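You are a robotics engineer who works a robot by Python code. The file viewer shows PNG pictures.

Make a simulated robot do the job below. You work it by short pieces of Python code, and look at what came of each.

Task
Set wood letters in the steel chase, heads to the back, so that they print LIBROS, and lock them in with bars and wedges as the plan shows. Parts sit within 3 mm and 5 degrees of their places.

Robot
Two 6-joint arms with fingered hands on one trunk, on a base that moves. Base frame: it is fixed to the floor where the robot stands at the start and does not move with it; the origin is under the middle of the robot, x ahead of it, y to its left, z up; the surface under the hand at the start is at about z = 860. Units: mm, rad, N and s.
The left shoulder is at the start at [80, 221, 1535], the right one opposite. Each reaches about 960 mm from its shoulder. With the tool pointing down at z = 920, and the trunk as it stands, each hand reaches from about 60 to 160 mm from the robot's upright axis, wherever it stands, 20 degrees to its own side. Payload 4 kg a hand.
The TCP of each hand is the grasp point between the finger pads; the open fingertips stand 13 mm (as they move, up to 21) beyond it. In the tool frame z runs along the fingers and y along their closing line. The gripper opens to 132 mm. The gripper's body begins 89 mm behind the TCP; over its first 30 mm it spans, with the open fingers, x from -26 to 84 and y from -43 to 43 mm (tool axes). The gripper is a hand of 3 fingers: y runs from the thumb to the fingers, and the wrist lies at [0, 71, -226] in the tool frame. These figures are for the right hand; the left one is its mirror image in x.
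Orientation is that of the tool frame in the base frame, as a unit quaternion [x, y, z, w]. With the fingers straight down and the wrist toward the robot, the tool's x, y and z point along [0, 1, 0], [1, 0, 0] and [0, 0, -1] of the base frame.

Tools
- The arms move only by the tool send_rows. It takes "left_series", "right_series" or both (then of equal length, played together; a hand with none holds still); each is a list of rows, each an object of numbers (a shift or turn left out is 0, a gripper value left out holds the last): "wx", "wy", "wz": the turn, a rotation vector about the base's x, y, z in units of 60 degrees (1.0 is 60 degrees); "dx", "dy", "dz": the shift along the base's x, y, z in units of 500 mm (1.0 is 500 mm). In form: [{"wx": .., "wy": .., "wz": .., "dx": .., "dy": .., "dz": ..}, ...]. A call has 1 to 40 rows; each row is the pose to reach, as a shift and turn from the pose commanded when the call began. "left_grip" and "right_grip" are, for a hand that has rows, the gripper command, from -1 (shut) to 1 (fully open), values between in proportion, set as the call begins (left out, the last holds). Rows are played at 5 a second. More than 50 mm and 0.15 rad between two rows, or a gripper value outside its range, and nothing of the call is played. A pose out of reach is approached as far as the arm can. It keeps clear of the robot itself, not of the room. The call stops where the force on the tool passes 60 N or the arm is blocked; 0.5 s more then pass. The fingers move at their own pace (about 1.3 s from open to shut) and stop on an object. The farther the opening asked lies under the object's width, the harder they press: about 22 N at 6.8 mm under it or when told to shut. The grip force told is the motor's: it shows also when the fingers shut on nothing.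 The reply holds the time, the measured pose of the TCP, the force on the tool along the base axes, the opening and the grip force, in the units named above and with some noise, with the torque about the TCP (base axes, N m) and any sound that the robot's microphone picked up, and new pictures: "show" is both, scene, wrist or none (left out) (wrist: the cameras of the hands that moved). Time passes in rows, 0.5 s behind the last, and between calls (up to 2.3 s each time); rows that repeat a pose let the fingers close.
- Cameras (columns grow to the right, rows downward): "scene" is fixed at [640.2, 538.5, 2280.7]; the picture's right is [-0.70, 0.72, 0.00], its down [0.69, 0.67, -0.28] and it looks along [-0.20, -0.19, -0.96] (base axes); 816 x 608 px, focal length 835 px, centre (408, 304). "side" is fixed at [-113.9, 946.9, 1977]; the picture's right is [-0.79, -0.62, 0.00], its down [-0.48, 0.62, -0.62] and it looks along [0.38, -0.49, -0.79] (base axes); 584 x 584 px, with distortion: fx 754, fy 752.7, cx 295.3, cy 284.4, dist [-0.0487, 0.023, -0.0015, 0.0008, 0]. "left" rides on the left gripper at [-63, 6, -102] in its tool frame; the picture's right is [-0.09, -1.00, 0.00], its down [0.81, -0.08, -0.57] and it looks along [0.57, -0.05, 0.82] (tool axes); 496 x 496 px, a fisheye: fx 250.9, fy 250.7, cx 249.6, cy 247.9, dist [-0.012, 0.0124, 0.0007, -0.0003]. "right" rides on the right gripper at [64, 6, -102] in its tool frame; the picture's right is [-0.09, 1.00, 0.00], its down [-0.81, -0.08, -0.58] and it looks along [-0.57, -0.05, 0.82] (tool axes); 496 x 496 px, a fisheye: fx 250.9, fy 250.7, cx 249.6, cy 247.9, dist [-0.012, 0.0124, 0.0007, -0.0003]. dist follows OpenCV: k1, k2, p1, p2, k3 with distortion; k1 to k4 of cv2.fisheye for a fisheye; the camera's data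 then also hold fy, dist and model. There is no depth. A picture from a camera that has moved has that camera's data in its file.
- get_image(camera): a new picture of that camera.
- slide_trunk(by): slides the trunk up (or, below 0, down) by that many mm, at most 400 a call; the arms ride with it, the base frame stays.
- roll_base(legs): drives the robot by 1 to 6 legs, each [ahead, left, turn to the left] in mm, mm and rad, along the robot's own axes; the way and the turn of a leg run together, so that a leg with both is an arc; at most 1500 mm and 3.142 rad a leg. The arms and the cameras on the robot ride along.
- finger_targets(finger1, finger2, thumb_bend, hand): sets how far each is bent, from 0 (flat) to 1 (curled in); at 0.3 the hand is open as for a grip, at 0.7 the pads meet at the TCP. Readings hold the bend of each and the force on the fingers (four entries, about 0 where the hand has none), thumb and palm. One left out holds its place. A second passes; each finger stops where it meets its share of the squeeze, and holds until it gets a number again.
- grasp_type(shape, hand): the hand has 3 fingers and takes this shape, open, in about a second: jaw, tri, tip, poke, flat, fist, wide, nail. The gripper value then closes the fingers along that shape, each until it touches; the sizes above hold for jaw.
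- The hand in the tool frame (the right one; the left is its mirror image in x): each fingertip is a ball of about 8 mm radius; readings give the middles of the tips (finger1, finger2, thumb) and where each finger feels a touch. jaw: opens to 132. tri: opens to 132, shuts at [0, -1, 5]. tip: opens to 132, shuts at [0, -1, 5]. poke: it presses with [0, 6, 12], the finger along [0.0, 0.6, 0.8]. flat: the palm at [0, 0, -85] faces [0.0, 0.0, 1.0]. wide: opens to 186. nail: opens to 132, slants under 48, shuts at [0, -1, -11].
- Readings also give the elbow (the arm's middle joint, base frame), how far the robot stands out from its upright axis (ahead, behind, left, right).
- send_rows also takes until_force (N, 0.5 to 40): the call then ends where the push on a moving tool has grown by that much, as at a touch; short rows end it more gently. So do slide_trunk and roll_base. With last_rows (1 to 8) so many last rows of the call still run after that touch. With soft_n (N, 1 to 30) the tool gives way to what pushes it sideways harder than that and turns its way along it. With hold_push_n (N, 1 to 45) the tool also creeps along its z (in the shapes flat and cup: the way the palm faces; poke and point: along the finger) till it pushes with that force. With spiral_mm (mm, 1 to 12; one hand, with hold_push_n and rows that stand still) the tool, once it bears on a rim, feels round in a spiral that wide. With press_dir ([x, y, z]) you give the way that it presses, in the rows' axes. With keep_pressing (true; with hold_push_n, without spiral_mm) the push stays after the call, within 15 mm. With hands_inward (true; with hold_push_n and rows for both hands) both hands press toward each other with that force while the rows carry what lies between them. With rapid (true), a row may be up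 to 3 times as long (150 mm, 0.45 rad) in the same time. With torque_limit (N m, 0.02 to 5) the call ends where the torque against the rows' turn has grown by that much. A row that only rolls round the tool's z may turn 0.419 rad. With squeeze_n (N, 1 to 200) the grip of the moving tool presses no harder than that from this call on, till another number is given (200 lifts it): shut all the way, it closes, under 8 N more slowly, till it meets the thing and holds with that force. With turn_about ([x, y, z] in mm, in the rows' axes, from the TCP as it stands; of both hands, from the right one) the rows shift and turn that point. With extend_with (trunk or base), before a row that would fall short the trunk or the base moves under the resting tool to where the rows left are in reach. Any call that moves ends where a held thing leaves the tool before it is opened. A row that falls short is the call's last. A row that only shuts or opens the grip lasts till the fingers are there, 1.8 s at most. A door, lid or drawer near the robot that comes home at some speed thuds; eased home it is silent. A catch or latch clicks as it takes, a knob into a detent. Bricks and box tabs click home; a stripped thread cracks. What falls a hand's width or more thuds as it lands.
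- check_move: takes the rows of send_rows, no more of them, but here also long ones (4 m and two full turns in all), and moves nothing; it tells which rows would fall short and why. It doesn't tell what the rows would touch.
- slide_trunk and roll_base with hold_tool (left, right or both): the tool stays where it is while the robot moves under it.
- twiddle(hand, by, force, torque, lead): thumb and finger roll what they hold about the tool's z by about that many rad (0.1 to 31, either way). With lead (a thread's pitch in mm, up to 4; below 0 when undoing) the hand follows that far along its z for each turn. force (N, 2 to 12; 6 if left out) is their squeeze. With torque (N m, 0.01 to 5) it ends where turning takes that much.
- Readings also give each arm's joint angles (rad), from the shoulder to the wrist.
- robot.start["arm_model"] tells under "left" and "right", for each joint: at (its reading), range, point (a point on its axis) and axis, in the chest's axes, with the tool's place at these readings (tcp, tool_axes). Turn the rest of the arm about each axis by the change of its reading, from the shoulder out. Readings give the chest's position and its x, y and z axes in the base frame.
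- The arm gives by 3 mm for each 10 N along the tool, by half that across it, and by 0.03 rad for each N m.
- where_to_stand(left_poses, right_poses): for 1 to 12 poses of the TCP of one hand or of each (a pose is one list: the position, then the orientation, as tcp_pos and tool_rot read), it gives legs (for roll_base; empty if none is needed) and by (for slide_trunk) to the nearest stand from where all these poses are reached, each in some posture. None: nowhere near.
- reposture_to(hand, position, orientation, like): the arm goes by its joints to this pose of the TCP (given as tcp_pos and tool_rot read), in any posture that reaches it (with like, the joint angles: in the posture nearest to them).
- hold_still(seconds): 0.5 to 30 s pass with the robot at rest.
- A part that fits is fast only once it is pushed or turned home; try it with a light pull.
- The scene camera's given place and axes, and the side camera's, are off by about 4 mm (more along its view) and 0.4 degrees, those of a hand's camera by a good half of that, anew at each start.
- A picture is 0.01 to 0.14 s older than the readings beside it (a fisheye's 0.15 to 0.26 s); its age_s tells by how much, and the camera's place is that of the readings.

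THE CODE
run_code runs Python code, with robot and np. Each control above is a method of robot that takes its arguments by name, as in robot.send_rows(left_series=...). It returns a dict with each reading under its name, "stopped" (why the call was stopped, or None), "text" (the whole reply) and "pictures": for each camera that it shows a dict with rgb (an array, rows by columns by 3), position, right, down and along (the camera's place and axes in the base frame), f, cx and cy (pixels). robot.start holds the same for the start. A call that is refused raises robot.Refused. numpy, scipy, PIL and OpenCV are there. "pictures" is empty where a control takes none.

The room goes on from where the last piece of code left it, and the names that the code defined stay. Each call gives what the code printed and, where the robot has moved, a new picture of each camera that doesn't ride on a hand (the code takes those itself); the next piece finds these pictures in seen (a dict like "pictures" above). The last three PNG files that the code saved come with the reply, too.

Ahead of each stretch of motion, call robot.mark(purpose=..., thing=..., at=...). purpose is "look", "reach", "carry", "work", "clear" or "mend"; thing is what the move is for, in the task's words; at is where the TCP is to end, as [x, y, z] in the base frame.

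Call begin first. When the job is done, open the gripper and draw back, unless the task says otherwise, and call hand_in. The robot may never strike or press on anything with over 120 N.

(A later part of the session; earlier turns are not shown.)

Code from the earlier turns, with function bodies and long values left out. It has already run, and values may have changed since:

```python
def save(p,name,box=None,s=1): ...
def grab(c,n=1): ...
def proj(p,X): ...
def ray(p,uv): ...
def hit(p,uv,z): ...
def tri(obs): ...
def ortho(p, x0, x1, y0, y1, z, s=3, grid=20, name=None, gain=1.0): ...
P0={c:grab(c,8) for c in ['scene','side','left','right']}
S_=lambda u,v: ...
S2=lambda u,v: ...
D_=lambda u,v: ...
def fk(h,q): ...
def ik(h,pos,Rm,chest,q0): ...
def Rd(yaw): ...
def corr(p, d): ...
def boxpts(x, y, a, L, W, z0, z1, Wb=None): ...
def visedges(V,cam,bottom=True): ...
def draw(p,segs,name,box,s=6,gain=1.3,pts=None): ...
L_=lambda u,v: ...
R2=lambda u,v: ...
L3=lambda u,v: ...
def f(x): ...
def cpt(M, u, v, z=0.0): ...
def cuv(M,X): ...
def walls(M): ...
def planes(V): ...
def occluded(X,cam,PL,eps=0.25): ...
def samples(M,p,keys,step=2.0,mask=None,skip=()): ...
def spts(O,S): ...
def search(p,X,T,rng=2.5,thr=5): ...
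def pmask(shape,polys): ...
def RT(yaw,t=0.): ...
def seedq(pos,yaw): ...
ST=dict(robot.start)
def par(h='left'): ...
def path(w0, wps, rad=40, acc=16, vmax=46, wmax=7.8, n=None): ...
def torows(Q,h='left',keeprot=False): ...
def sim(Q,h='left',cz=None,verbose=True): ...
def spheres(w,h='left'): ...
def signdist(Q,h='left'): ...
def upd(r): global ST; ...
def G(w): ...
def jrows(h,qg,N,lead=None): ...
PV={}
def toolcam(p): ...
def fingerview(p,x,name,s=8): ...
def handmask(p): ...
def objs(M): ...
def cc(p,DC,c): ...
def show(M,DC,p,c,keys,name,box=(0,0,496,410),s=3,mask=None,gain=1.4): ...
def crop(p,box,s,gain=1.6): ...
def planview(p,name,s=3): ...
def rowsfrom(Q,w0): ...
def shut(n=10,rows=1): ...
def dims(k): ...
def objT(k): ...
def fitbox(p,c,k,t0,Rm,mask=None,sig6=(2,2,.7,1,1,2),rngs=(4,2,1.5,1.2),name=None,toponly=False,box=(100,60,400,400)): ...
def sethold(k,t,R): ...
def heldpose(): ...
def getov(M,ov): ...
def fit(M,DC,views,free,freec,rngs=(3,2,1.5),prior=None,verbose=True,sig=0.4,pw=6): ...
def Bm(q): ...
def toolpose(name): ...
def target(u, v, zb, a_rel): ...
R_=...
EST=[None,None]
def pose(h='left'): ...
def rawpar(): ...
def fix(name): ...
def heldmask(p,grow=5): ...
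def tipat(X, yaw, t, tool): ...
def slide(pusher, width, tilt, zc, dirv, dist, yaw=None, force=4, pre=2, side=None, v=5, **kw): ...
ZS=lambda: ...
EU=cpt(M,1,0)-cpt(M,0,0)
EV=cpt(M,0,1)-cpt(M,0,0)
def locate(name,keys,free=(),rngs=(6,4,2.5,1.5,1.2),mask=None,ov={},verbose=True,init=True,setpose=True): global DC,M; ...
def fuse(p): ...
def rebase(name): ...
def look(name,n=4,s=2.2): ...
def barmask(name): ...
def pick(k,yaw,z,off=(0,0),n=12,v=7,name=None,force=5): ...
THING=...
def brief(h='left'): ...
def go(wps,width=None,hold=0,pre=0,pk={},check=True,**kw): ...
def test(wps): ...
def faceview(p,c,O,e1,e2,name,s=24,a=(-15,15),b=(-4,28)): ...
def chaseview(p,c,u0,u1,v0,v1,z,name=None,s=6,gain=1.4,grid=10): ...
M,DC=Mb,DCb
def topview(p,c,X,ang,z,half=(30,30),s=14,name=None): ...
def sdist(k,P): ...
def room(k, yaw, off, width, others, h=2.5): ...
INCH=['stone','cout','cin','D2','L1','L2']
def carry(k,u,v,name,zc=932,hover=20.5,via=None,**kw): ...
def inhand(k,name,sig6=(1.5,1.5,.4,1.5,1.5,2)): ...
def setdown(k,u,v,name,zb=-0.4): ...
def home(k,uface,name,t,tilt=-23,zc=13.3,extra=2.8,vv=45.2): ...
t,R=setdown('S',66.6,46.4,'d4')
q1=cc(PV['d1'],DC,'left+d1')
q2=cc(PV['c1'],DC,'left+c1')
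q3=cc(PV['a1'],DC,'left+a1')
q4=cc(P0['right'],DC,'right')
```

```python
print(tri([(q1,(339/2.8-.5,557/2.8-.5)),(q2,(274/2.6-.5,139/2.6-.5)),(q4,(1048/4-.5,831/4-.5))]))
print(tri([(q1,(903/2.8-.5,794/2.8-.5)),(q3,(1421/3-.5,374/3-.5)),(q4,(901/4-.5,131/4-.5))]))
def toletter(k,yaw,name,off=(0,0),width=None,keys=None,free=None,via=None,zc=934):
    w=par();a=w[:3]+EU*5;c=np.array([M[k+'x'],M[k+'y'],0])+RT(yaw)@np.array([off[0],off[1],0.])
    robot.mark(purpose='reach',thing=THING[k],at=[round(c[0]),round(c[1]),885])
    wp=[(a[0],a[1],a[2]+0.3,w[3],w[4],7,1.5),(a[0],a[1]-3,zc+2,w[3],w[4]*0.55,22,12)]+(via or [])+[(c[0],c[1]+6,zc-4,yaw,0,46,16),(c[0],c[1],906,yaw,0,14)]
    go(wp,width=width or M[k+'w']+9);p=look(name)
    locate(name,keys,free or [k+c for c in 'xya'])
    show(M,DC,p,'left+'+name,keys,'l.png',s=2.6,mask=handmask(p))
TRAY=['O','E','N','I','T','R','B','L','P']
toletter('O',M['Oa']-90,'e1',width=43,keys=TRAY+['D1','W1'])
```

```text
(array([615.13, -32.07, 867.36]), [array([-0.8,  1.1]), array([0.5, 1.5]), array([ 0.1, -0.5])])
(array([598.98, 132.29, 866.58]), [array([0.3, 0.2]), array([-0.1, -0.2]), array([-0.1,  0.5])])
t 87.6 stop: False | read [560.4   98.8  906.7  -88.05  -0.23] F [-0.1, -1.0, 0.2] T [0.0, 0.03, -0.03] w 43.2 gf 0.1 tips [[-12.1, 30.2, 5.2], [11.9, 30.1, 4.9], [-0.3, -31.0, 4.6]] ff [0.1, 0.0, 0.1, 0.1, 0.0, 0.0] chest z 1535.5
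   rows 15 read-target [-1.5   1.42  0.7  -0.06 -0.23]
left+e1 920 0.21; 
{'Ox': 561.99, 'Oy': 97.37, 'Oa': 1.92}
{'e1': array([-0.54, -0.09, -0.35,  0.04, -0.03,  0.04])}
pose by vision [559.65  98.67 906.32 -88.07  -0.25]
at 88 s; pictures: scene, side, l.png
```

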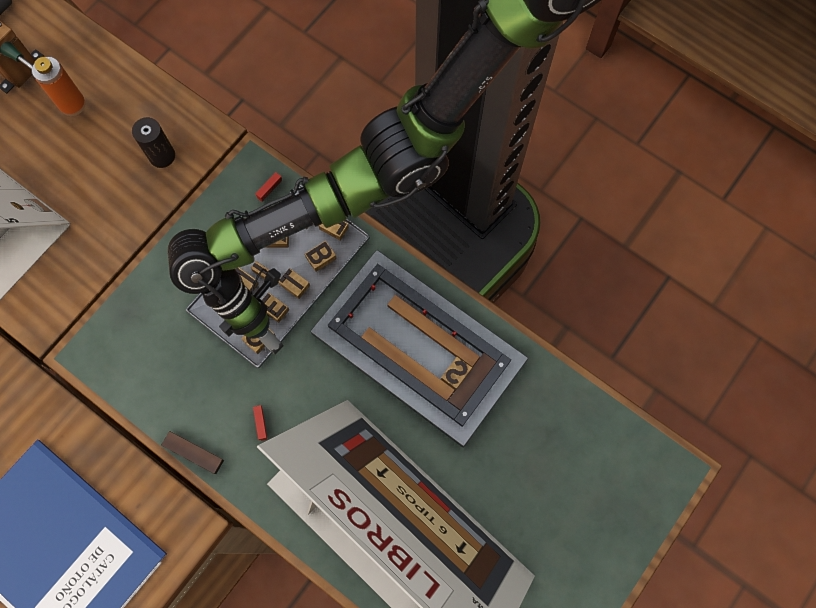

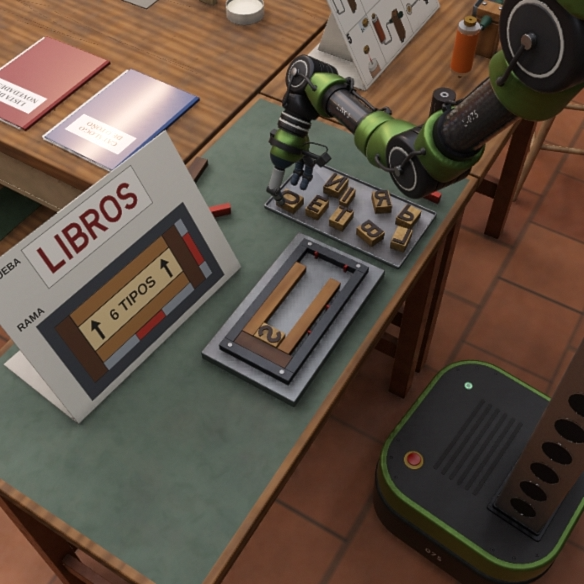

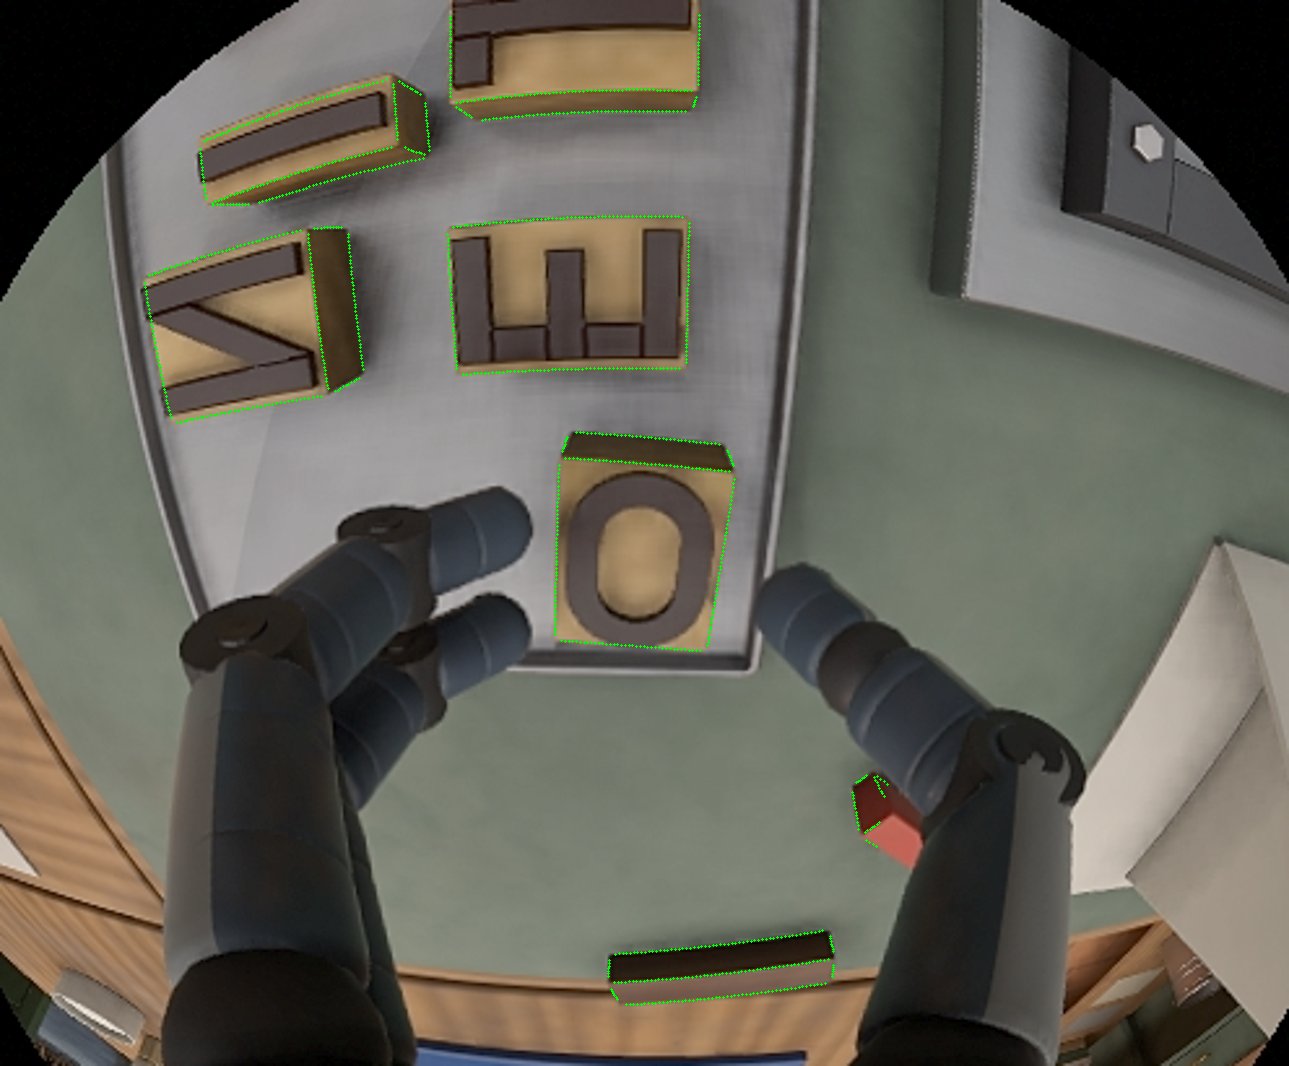

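```python
pick('O',M['Oa']-90,885.6,n=10,name='e2',v=6)
locate('e2',TRAY+['D1'],['Ox','Oy','Oa'],rngs=(4,2.5,1.5,1.2));sethold('O',*objT('O'))
assert 30<ST['left_gripper_width']<37
TRAY.remove('O')
carry('O',102,46.5,'e3');
```

```text
t 88.9 stop: False | read [563.8   97.7  887.6  -87.94   0.  ] F [-0.6, -0.1, 0.4] T [0.0, 0.0, -0.01] w 43.2 gf 0.0 tips [[-12.1, 30.2, 5.2], [11.9, 30.1, 4.9], [-0.3, -31.0, 4.6]] ff [0.1, 0.0, 0.0, 0.0, 0.0, 0.1] chest z 1535.5
   rows 4 read-target [1.81 0.33 2.   0.14 0.  ]
t 90.1 stop: False | read [563.7   97.7  887.5  -87.94   0.11] F [0.4, 0.2, 0.6] T [-0.03, 0.03, 0.01] w 32.8 gf 9.7 tips [[-11.3, 24.0, 5.8], [12.3, 24.2, 5.6], [0.2, -24.4, 3.6]] ff [5.2, 4.5, 0.0, 0.1, 9.6, 0.0] chest z 1535.5
   ['left_mean force: [0.13, -0.14, -0.07]', 'left_touch: [[-10.8, 17.9, 5.2], [12.0, 19.7, 5.0], [0.3, -17.5, 3.5]]']
left+e2 927 0.24; 
{'Ox': 562.09, 'Oy': 97.79, 'Oa': 1.43}
{'e2': array([ 0.18, -0.59,  0.51,  0.1 ,  0.  ,  0.08])}
pose by vision [562.56  98.36 885.61 -88.04   0.09]
in hand [-0.49  0.54  1.54] axis yaw in tool 0.53 up [0.0, 0.002, -1.0]
t 93.4 stop: False | read [385.6  332.9  923.5  -82.89  -0.01] F [0.4, -0.2, -1.6] T [-0.02, -0.01, 0.01] w 32.3 gf 9.9 tips [[-11.3, 24.0, 5.8], [12.3, 24.2, 5.6], [0.2, -24.4, 3.6]] ff [5.2, 4.7, 0.0, 0.2, 9.8, 0.0] chest z 1534.5
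   ['left_touch: [[-10.1, 18.6, 4.0], [11.7, 19.7, 4.8], [-0.8, -17.4, 3.9]]']
   rows 12 read-target [ 1.92 -0.97  1.85 -0.07 -0.01]
left+e3 1214 0.26; 
{}
{'e3': array([-0.12, -0.1 , -0.23, -0.04, -0.02,  0.1 ])}
pose by vision [384.34 333.04 922.69 -83.    -0.04]
fitbox O n 185 med 0.22 d [ 0.1   0.07  0.16 -0.23  0.97 -0.39]
in hand [-0.39  0.48  1.38] axis yaw in tool 0.92 up [0.017, -0.002, -1.0]
O top uv [102.83  45.84] foot uv [102.86  46.23] foot z 21.7 yaw -0.57
at 93 s; pictures: scene, side, l.png
```

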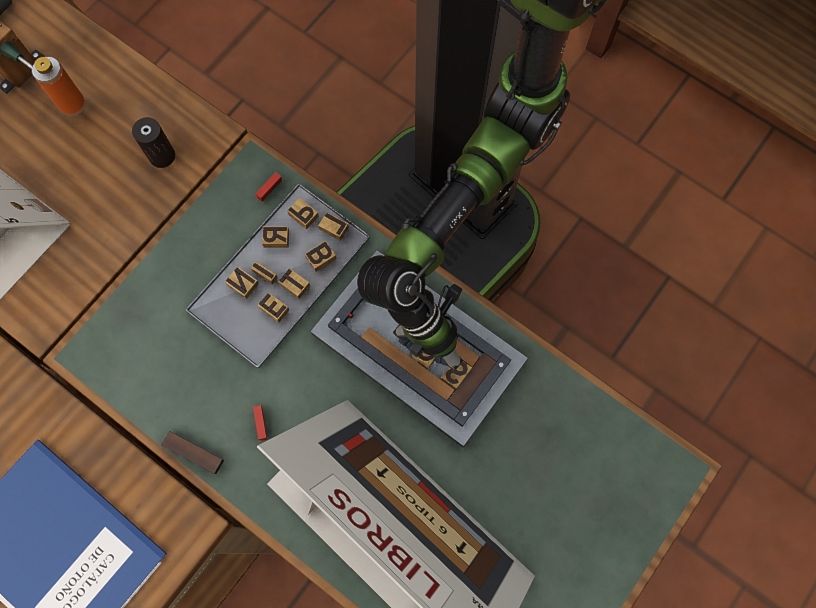

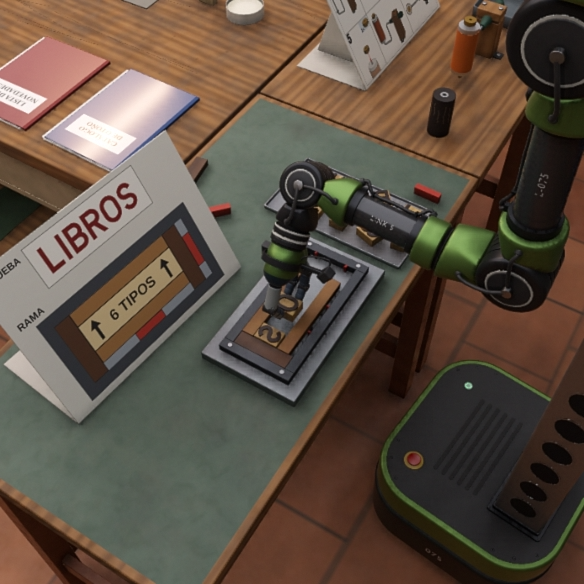

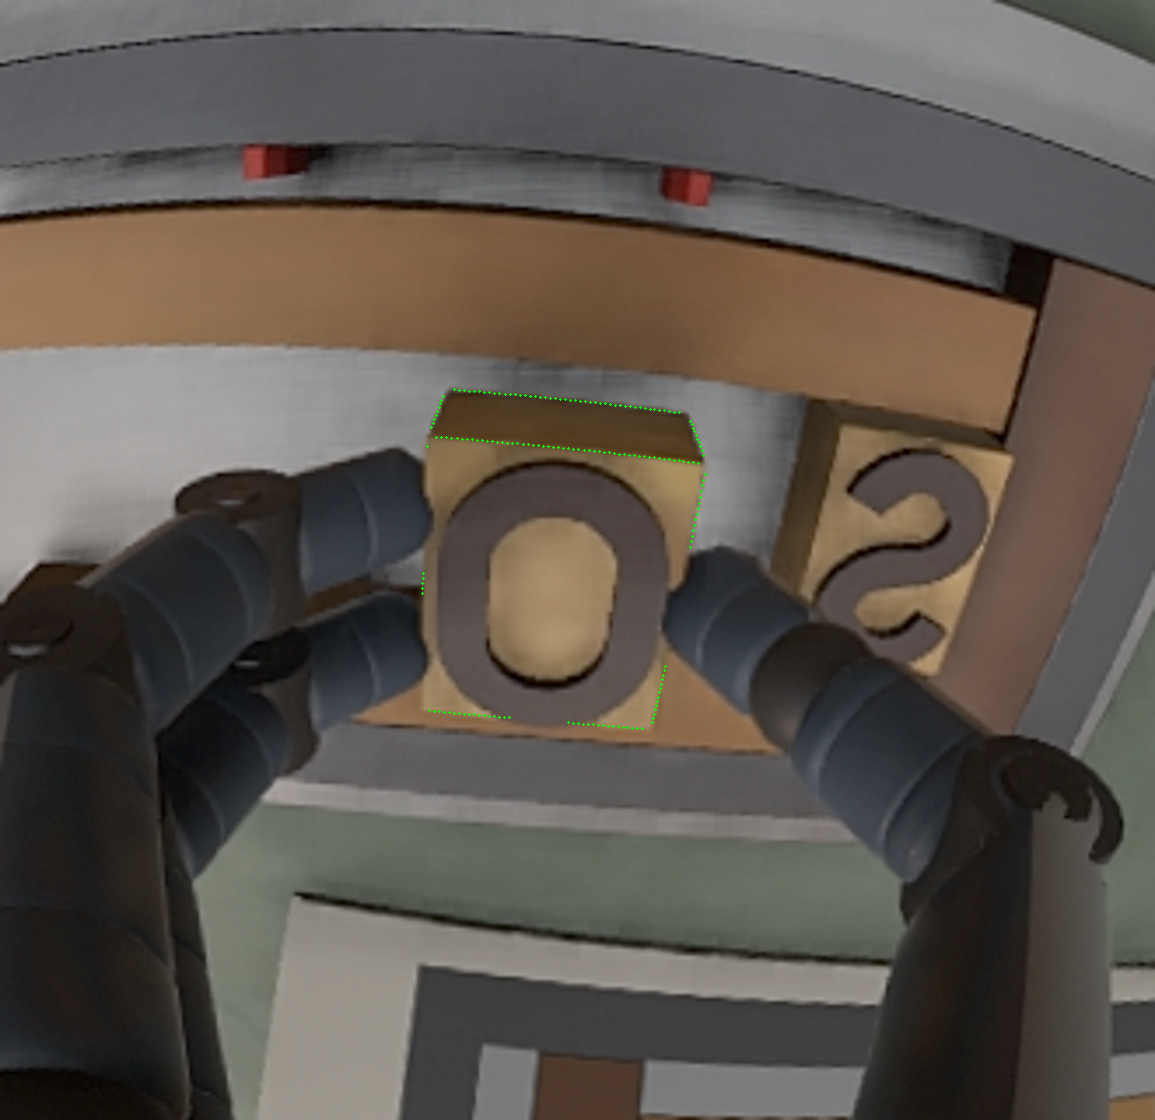

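```python
t,R=setdown('O',102.3,46.3,'e4',zb=0.1)
assert abs(t[2]-M['hl']-ZS())<2.2
home('O',59.45,'e5',t,tilt=-22)
```

```text
t 95.2 stop: False | read [382.7  332.7  902.2  -82.09   0.02] F [-0.1, 0.4, 1.5] T [0.03, -0.01, 0.04] w 32.3 gf 9.4 tips [[-11.3, 24.0, 5.8], [12.3, 24.2, 5.6], [0.2, -24.4, 3.6]] ff [5.2, 4.8, 0.0, 0.1, 10.0, 0.0] chest z 1534.6
   ['left_touch: [[-11.0, 17.8, 5.4], [11.9, 18.1, 5.4], [0.3, -17.8, 4.5]]']
   rows 5 read-target [-1.11 -0.82  1.11  0.34  0.02]
left+e4 1155 0.30; 
{}
{'e4': array([0.27, 1.  , 0.76, 0.04, 0.04, 0.02])}
pose by vision [383.89 333.23 901.44 -82.     0.02]
fitbox O n 172 med 0.23 d [ 0.52 -0.05 -0.18  0.29 -3.24  0.02]
in hand [0.13 0.54 1.56] axis yaw in tool 0.90 up [-0.039, 0.002, -0.999]
O top uv [102.65  45.72] foot uv [102.6   44.83] foot z 0.3 yaw 0.44
fingers at [130.58  45.18] dist 29.98521571493011
t 98.5 stop: False | read [382.5  358.1  908.8  -83.52 -21.85] F [-1.0, -3.0, 1.2] T [-0.05, -0.01, -0.01] w 42.4 gf 0.0 tips [[-12.3, 29.1, 5.9], [12.3, 29.6, 4.9], [0.0, -28.8, 4.4]] ff [1.3, 1.4, 0.0, 0.0, 0.0, 0.1] chest z 1535.0
   ['left_touch: [[-12.0, 22.5, 7.9], [11.2, 22.8, 8.1], -]']
   rows 14 read-target [ 1.54 -0.93 -0.17 -0.17  0.15]
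pusher at uv [100.59  45.8 ] z 13.299999999999947
left+e5 957 0.30; 
{}
{'e5': array([-0.5 ,  0.05,  0.27,  0.07,  0.05,  0.08])}
pose by vision [381.45 358.18 908.13 -83.51 -21.89]
left+e5 1090 0.30; 
{'Ox': 380.84, 'Oy': 357.34, 'Oa': 6.66}
{'e5': array([-0.55,  0.08,  0.23,  0.08,  0.05,  0.09])}
pose by vision [381.45 358.12 908.15 -83.51 -21.9 ]
O at [77.81 46.12] yaw 0.012623881508507573
at 98 s; pictures: scene, side, l.png
```

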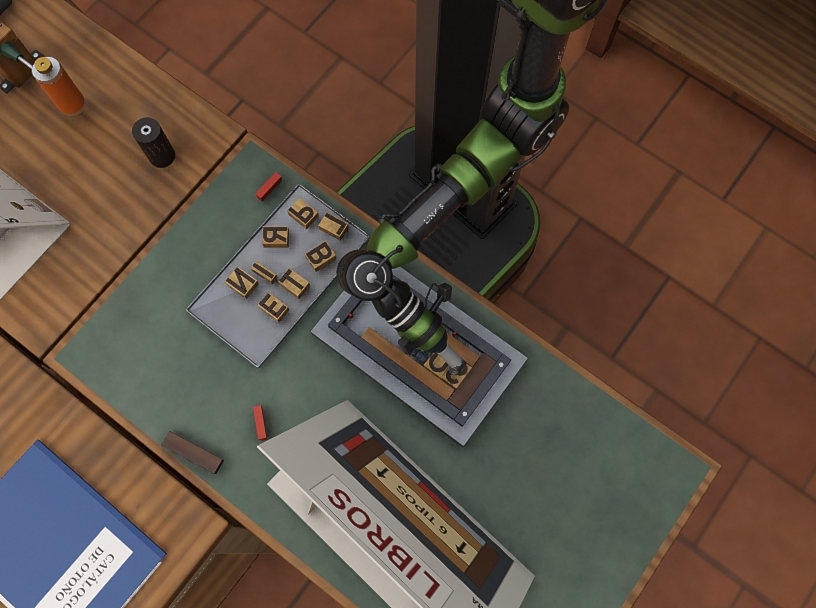

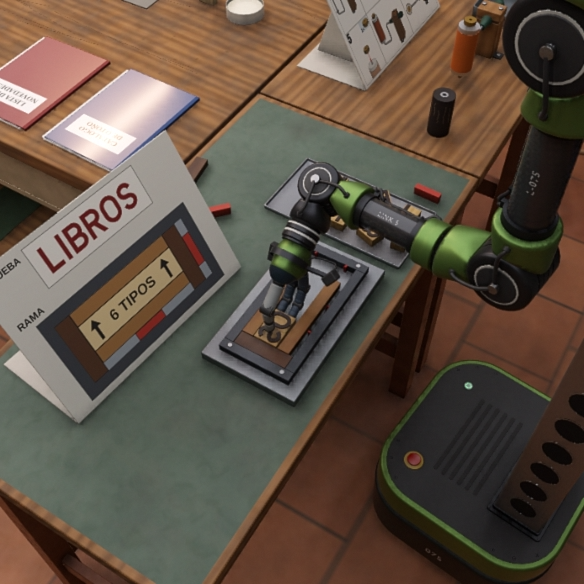

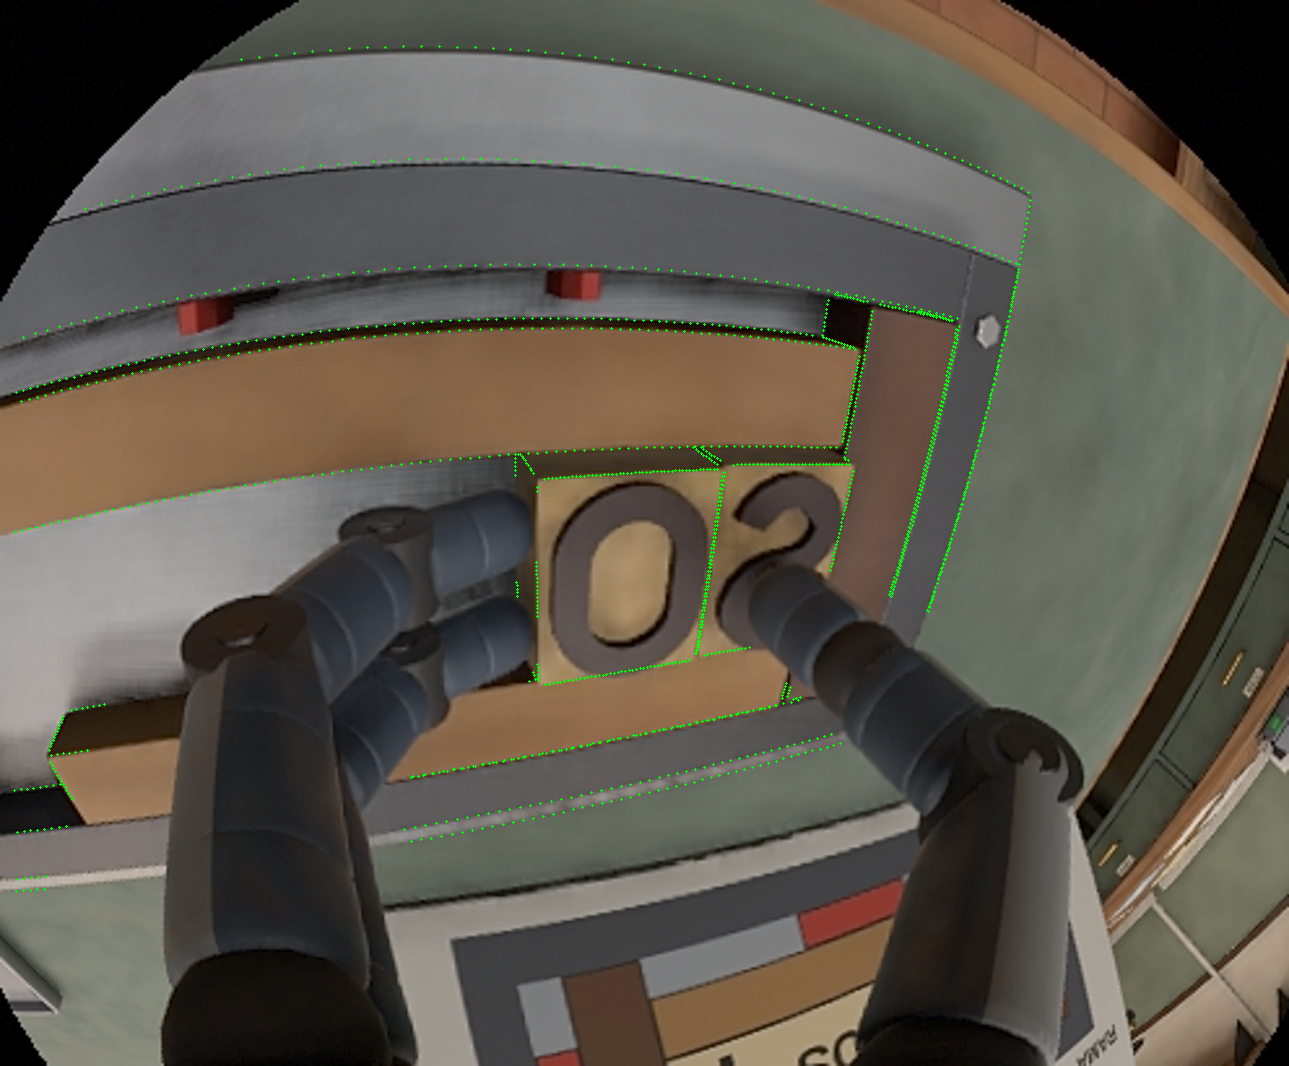

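```python
print(room('R',M['Ra']-90,(0,0),42,['I','P','B','T','N','L']))
toletter('R',M['Ra']-90,'f1',width=42,keys=TRAY+['W2'],free=['Rx','Ry','Ra','Rw'])
print(room('R',M['Ra']-90,(0,0),42,['I','P','B','T','N','L']))
```

```text
{'thumb': ('I', np.float64(24.5), 'self', np.float64(3.5)), 'f-': ('P', np.float64(6.4), 'self', np.float64(3.5)), 'f+': ('P', np.float64(25.8), 'self', np.float64(3.5))}
t 102.0 stop: False | read [ 410.6   -15.3   906.1  -136.92   -0.11] F [0.9, -0.6, -0.5] T [0.0, 0.03, 0.01] w 42.5 gf 0.1 tips [[-12.3, 29.1, 5.9], [12.0, 28.4, 4.0], [0.4, -30.0, 4.4]] ff [0.0, 0.0, 0.0, 0.0, 0.0, 0.0] chest z 1534.9
   rows 15 read-target [-1.78  0.8   0.1  -0.01 -0.11]
left+f1 994 0.27; 
{'Rx': 412.31, 'Ry': -15.88, 'Ra': -46.08, 'Rw': 34.01}
{'f1': array([-1.49, -0.32,  0.2 , -0.02,  0.18, -0.34])}
pose by vision [ 410.67  -15.6   905.41 -136.58   -0.05]
{'thumb': ('I', np.float64(24.8), 'self', np.float64(3.8)), 'f-': ('P', np.float64(6.5), 'self', np.float64(3.8)), 'f+': ('P', np.float64(26.1), 'self', np.float64(3.8))}
at 102 s; pictures: scene, side, l.png
```

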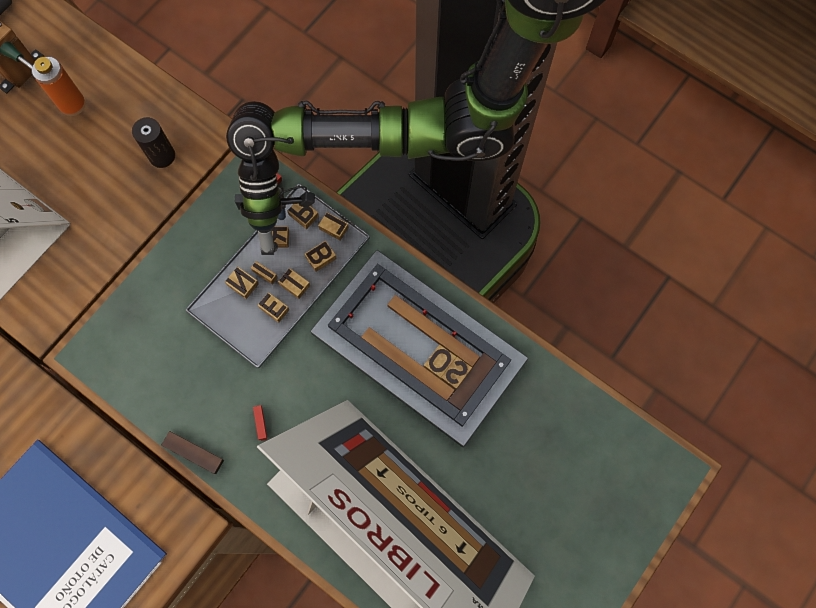

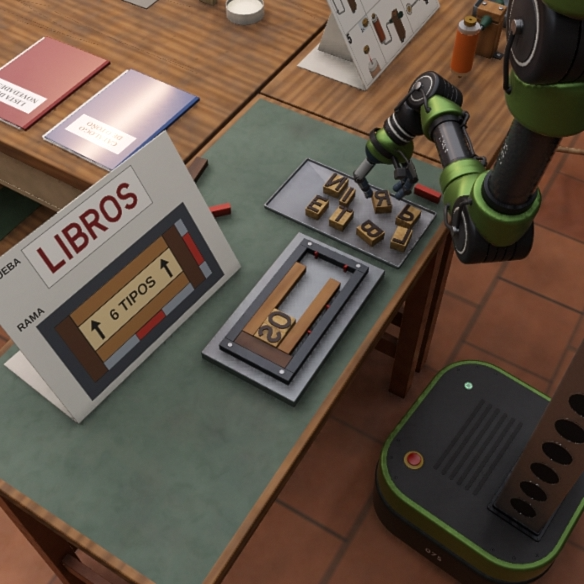

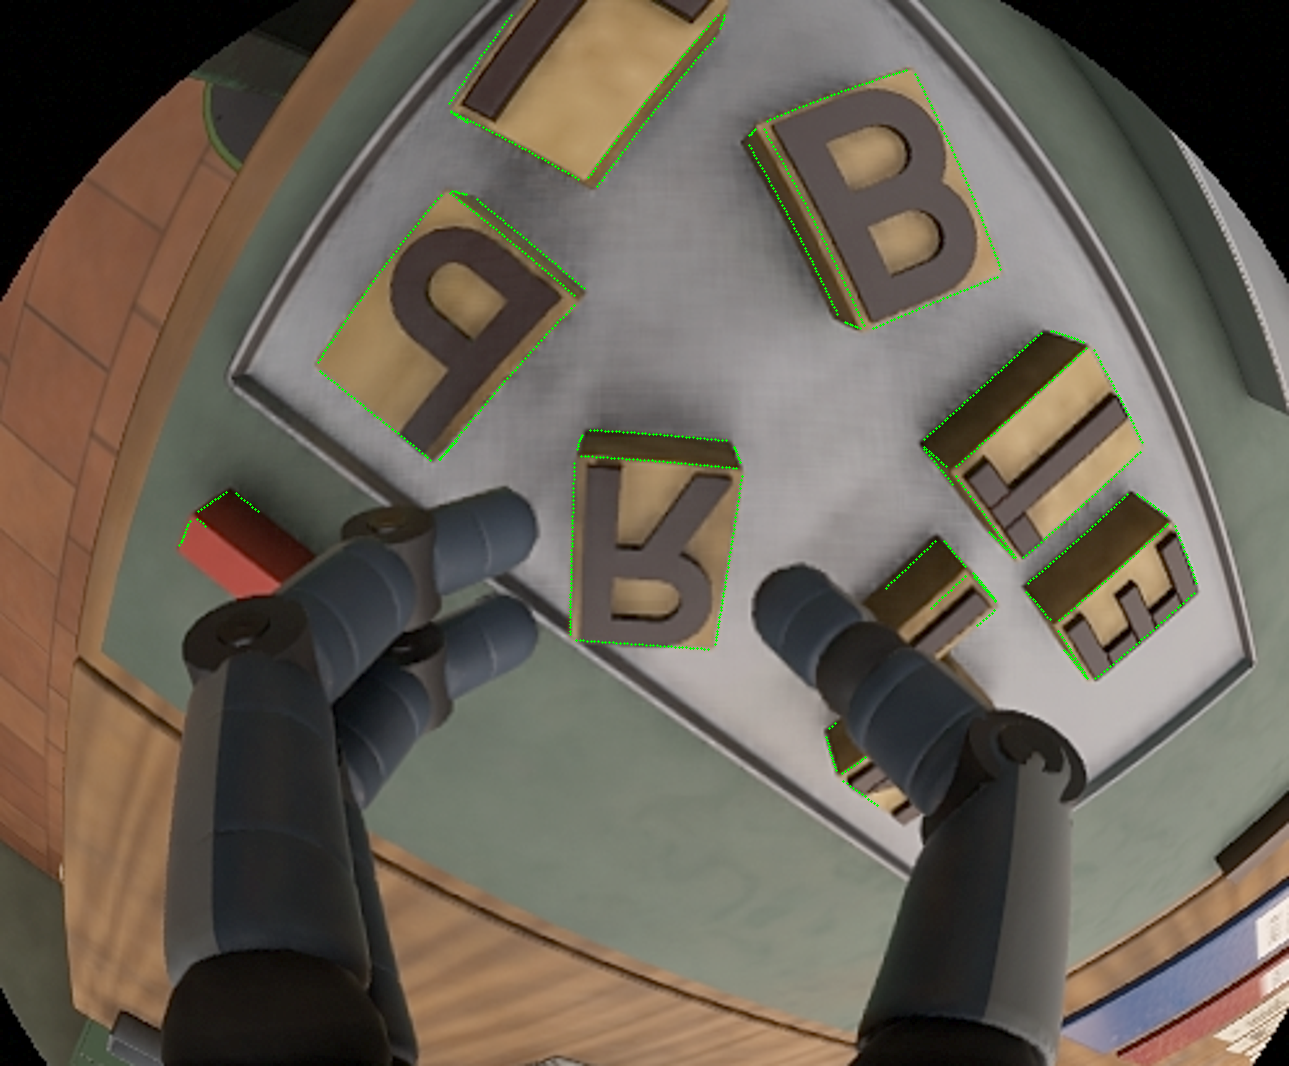

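```python
M['Bw']=34.
locate('f1',TRAY+['W2'],[k+c for k in 'RBLP' for c in 'xyaw'],rngs=(2,1.5,1.2),init=False)
pick('R',M['Ra']-90,885.3,n=10,name='f2',v=6)
locate('f2',TRAY,['Rx','Ry','Ra'],rngs=(4,2.5,1.5,1.2));sethold('R',*objT('R'))
assert 28<ST['left_gripper_width']<35
TRAY.remove('R')
carry('R',137.3,46.3,'f3');
```

```text
left+f1 1035 0.20; 
{'Rx': 412.03, 'Ry': -15.34, 'Ra': -46.34, 'Rw': 33.92, 'Bx': 383.11, 'By': 69.73, 'Ba': -12.17, 'Bw': 33.92, 'Lx': 326.45, 'Ly': 46.37, 'La': -76.54, 'Lw': 29.51, 'Px': 346.68, 'Py': -11.91, 'Pa': 92.78, 'Pw': 33.96}
{'f1': array([-1.01, -0.86,  0.2 , -0.01,  0.05, -0.1 ])}
pose by vision [ 410.48  -15.13  905.09 -136.86   -0.08]
t 103.9 stop: False | read [ 414.3   -15.1   884.9  -136.56   -0.06] F [0.1, -0.2, -0.3] T [-0.03, -0.05, 0.0] w 42.5 gf 0.1 tips [[-12.3, 29.1, 5.9], [12.0, 28.4, 4.0], [0.4, -30.0, 4.4]] ff [0.1, 0.0, 0.1, 0.1, 0.0, 0.0] chest z 1534.9
   rows 4 read-target [ 2.27  0.24 -0.4  -0.23 -0.06]
t 105.2 stop: False | read [ 414.4   -15.    884.9  -136.56   -0.06] F [0.3, -0.3, -0.1] T [-0.01, 0.0, -0.02] w 30.9 gf 9.9 tips [[-11.8, 23.1, 4.9], [12.8, 22.9, 4.8], [-0.2, -23.5, 4.0]] ff [4.2, 4.5, 0.0, 0.1, 8.7, 0.0] chest z 1534.9
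   ['left_mean force: [-0.22, -0.2, -0.07]', 'left_touch: [[-11.8, 17.4, 4.6], [11.3, 17.6, 4.8], [0.5, -16.9, 3.7]]']
left+f2 1068 0.26; 
{'Rx': 413.04, 'Ry': -14.73, 'Ra': -46.99}
{'f2': array([ 0.03, -1.36, -0.65,  0.04, -0.13,  0.19])}
pose by vision [ 412.4   -14.39  884.6  -136.8    -0.1 ]
in hand [ 0.69 -0.23  0.53] axis yaw in tool 0.19 up [-0.002, -0.002, -1.0]
t 108.3 stop: False | read [386.9  298.8  921.9  -82.66   0.11] F [0.7, 0.8, -0.7] T [-0.04, -0.01, -0.04] w 31.2 gf 9.9 tips [[-11.8, 23.1, 4.9], [12.8, 22.9, 4.8], [0.4, -23.6, 2.9]] ff [4.2, 4.6, 0.1, 0.0, 8.6, 0.0] chest z 1535.7
   ['left_touch: [[-11.9, 17.0, 5.1], [10.6, 17.3, 5.2], [-0.4, -17.6, 3.0]]']
   rows 13 read-target [0.   0.88 1.26 0.5  0.11]
left+f3 1285 0.29; 
{}
{'f3': array([-1.12,  0.82,  0.18,  0.11, -0.02,  0.06])}
pose by vision [386.69 298.05 922.38 -82.75   0.15]
fitbox R n 170 med 0.23 d [ 0.16 -0.19  0.07  0.19  0.52 -0.33]
in hand [ 0.85 -0.04  0.45] axis yaw in tool 0.52 up [0.007, 0.002, -1.0]
R top uv [137.34  46.33] foot uv [137.36  46.49] foot z 22.3 yaw 0.07
at 108 s; pictures: scene, side, l.png
```

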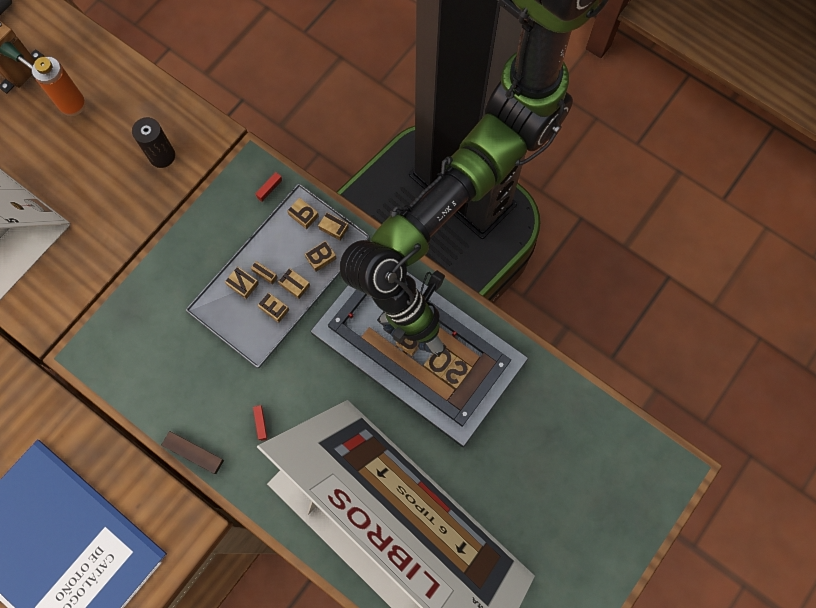

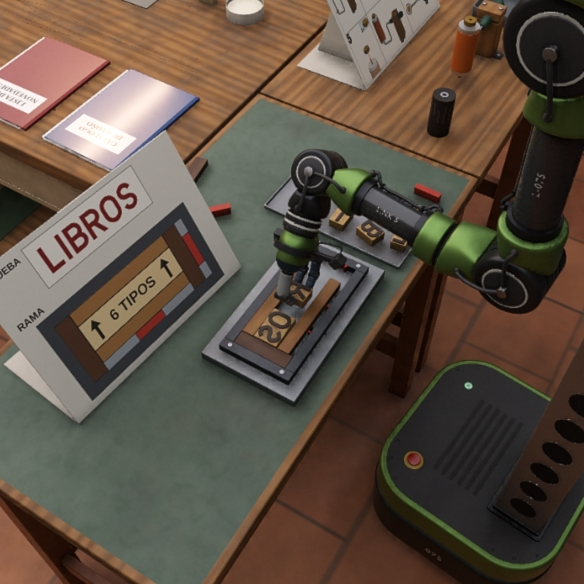

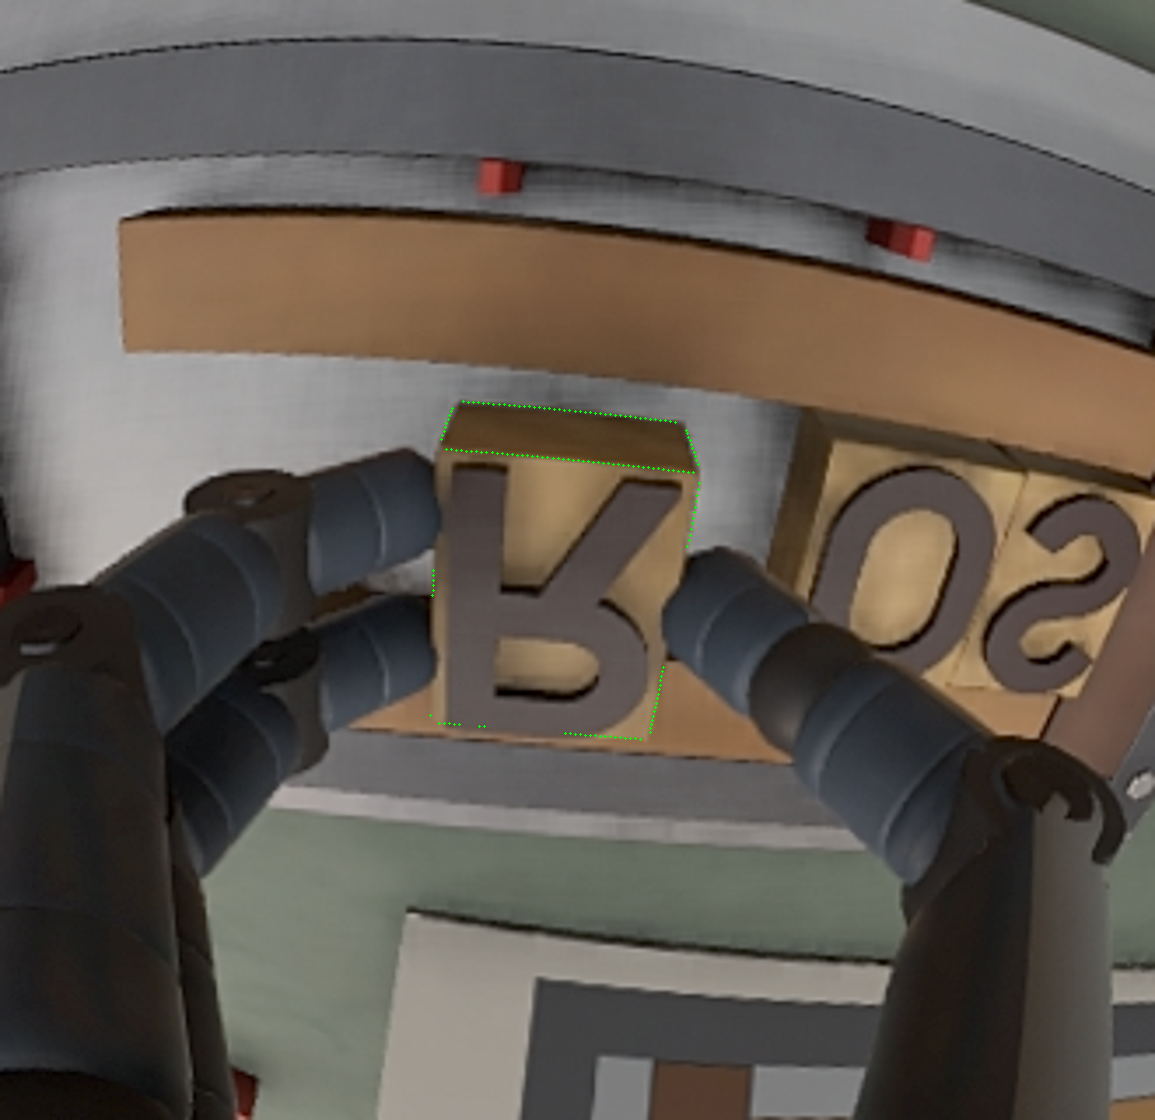

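```python
t,R=setdown('R',137.3,46.3,'f4',zb=0.0)
assert abs(t[2]-M['hl']-ZS())<2.2
home('R',95.7,'f5',t,tilt=-22.5)
uR=cuv(M,[M['Rx'],M['Ry']])[0];assert abs(uR-112.7)<1.5
import shutil;shutil.copy('l.png','a.png')
print(room('B',M['Ba']-90,(0,0),42,['I','P','T','N','L']))
toletter('B',M['Ba']-90,'g1',width=42,keys=TRAY+['stone','cout'],free=['Bx','By','Ba','Bw'])
```

```text
t 109.6 stop: False | read [388.4  299.8  901.6  -82.66   0.12] F [-0.9, 1.8, 3.6] T [-0.02, -0.02, 0.06] w 31.7 gf 9.4 tips [[-11.6, 22.6, 4.9], [12.1, 22.9, 5.0], [0.4, -23.6, 2.9]] ff [4.3, 4.2, 0.1, 0.1, 9.2, 0.1] chest z 1535.8
   ['left_touch: [[-12.0, 16.4, 4.9], [11.6, 15.9, 4.8], [0.4, -18.4, 2.1]]']
   rows 5 read-target [1.69 1.72 1.53 0.16 0.12]
left+f4 1267 0.27; 
{}
{'f4': array([-0.34,  1.21, -1.42,  0.04, -0.02,  0.16])}
pose by vision [387.4  298.7  902.67 -82.85   0.08]
fitbox R n 159 med 0.29 d [-0.11  0.02  0.05  0.24  0.45  0.08]
in hand [ 0.74 -0.06  0.41] axis yaw in tool 0.44 up [0.015, 0.006, -1.0]
R top uv [136.75  45.65] foot uv [136.66  45.87] foot z 2.7 yaw 0.06
Traceback (most recent call last):
  File "code63", line 3, in <module>
    assert abs(t[2]-M['hl']-ZS())<2.2
           ^^^^^^^^^^^^^^^^^^^^^^^^^^
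AssertionError
at 110 s; pictures: scene, side, l.png
```

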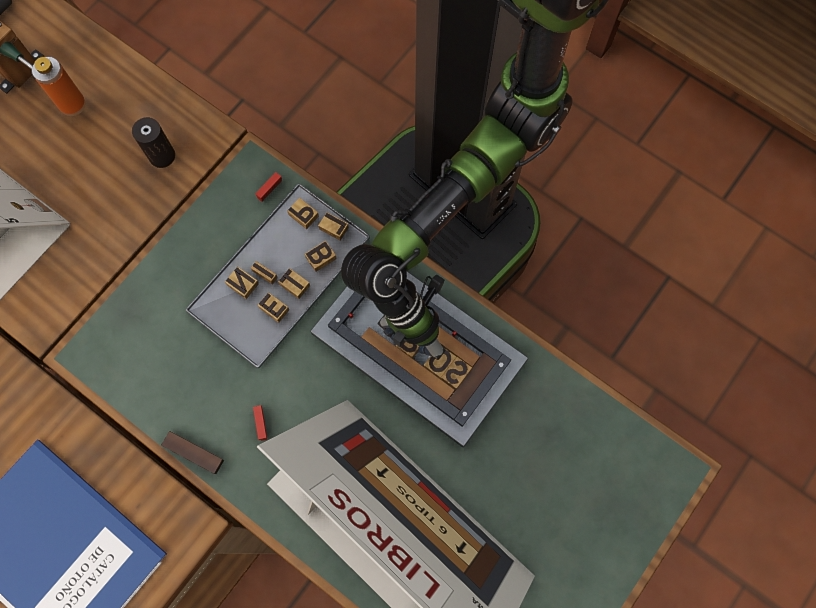

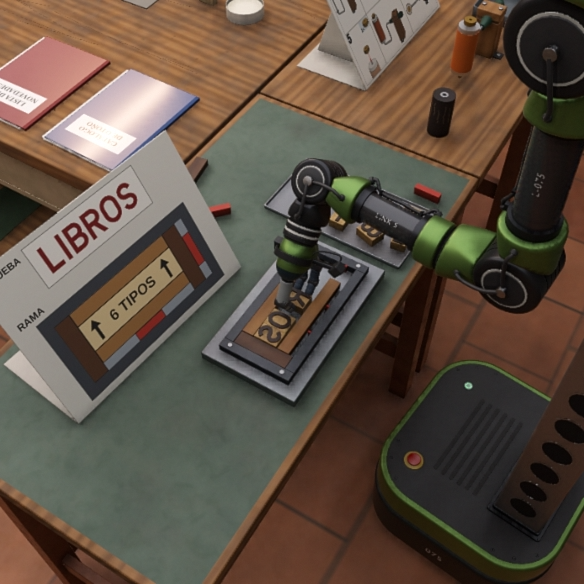

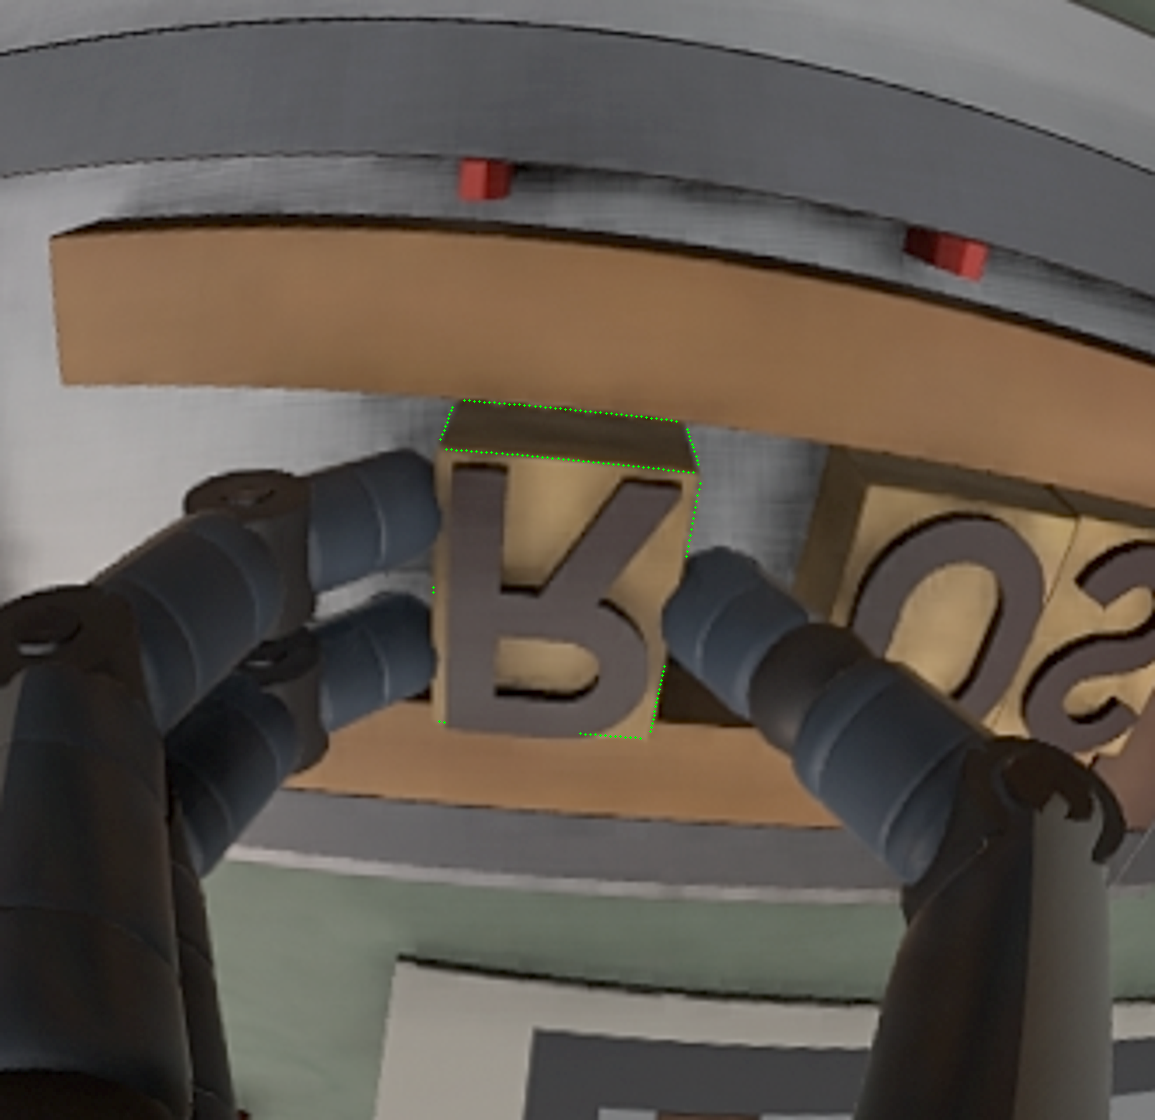

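```python
EST[0][2]=900.5
home('R',95.7,'f5',t,tilt=-22.5,zc=13.6)
uR=cuv(M,[M['Rx'],M['Ry']])[0];assert abs(uR-112.7)<1.5
import shutil;shutil.copy('l.png','a.png')
print(room('B',M['Ba']-90,(0,0),42,['I','P','T','N','L']))
toletter('B',M['Ba']-90,'g1',width=42,keys=TRAY+['stone','cout'],free=['Bx','By','Ba','Bw'])
```

```text
fingers at [164.28  46.13] dist 29.459464757658612
t 113.4 stop: False | read [385.7  321.9  909.   -83.07 -22.43] F [0.2, -2.0, 0.7] T [-0.07, 0.0, 0.0] w 40.0 gf 0.0 tips [[-12.0, 27.4, 5.0], [12.1, 28.4, 5.4], [-0.1, -28.1, 4.0]] ff [1.0, 1.1, 0.0, 0.0, 0.1, 0.0] chest z 1535.8
   ['left_touch: [[-11.7, 22.5, 7.7], [12.5, 22.1, 8.0], -]']
   rows 14 read-target [ 0.65 -2.07 -0.1   0.28  0.07]
pusher at uv [134.82  45.8 ] z 13.600000000000016
left+f5 1070 0.33; 
{}
{'f5': array([ 0.29,  0.7 ,  0.42, -0.  , -0.03,  0.07])}
pose by vision [386.07 322.24 907.82 -83.2  -22.35]
left+f5 1212 0.32; 
{'Rx': 386.11, 'Ry': 322.92, 'Ra': 6.31}
{'f5': array([ 0.25,  0.69,  0.43, -0.  , -0.03,  0.07])}
pose by vision [386.08 322.21 907.79 -83.2  -22.35]
R at [112.61  44.87] yaw -0.338694619898126
{'thumb': ('T', np.float64(34.8), 'self', np.float64(3.8)), 'f-': ('L', np.float64(12.7), 'self', np.float64(3.8)), 'f+': ('P', np.float64(26.2), 'self', np.float64(3.8))}
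t 116.6 stop: False | read [ 382.2    70.7   905.1  -101.93   -0.22] F [0.5, 0.5, 0.0] T [0.01, 0.03, -0.03] w 41.0 gf 0.1 tips [[-11.9, 28.9, 4.3], [11.1, 29.5, 4.8], [-0.4, -30.1, 4.8]] ff [0.0, 0.0, 0.0, 0.0, 0.1, 0.0] chest z 1536.2
   rows 13 read-target [-0.91  0.97 -0.9   0.23 -0.22]
left+g1 1104 0.30; 
{'Bx': 382.9, 'By': 69.58, 'Ba': -12.04, 'Bw': 33.87}
{'g1': array([ 1.03, -1.12, -0.12, -0.13, -0.1 ,  0.13])}
pose by vision [ 381.4    71.38  905.15 -102.1    -0.17]
at 117 s; pictures: scene, side, a.png, l.png
```

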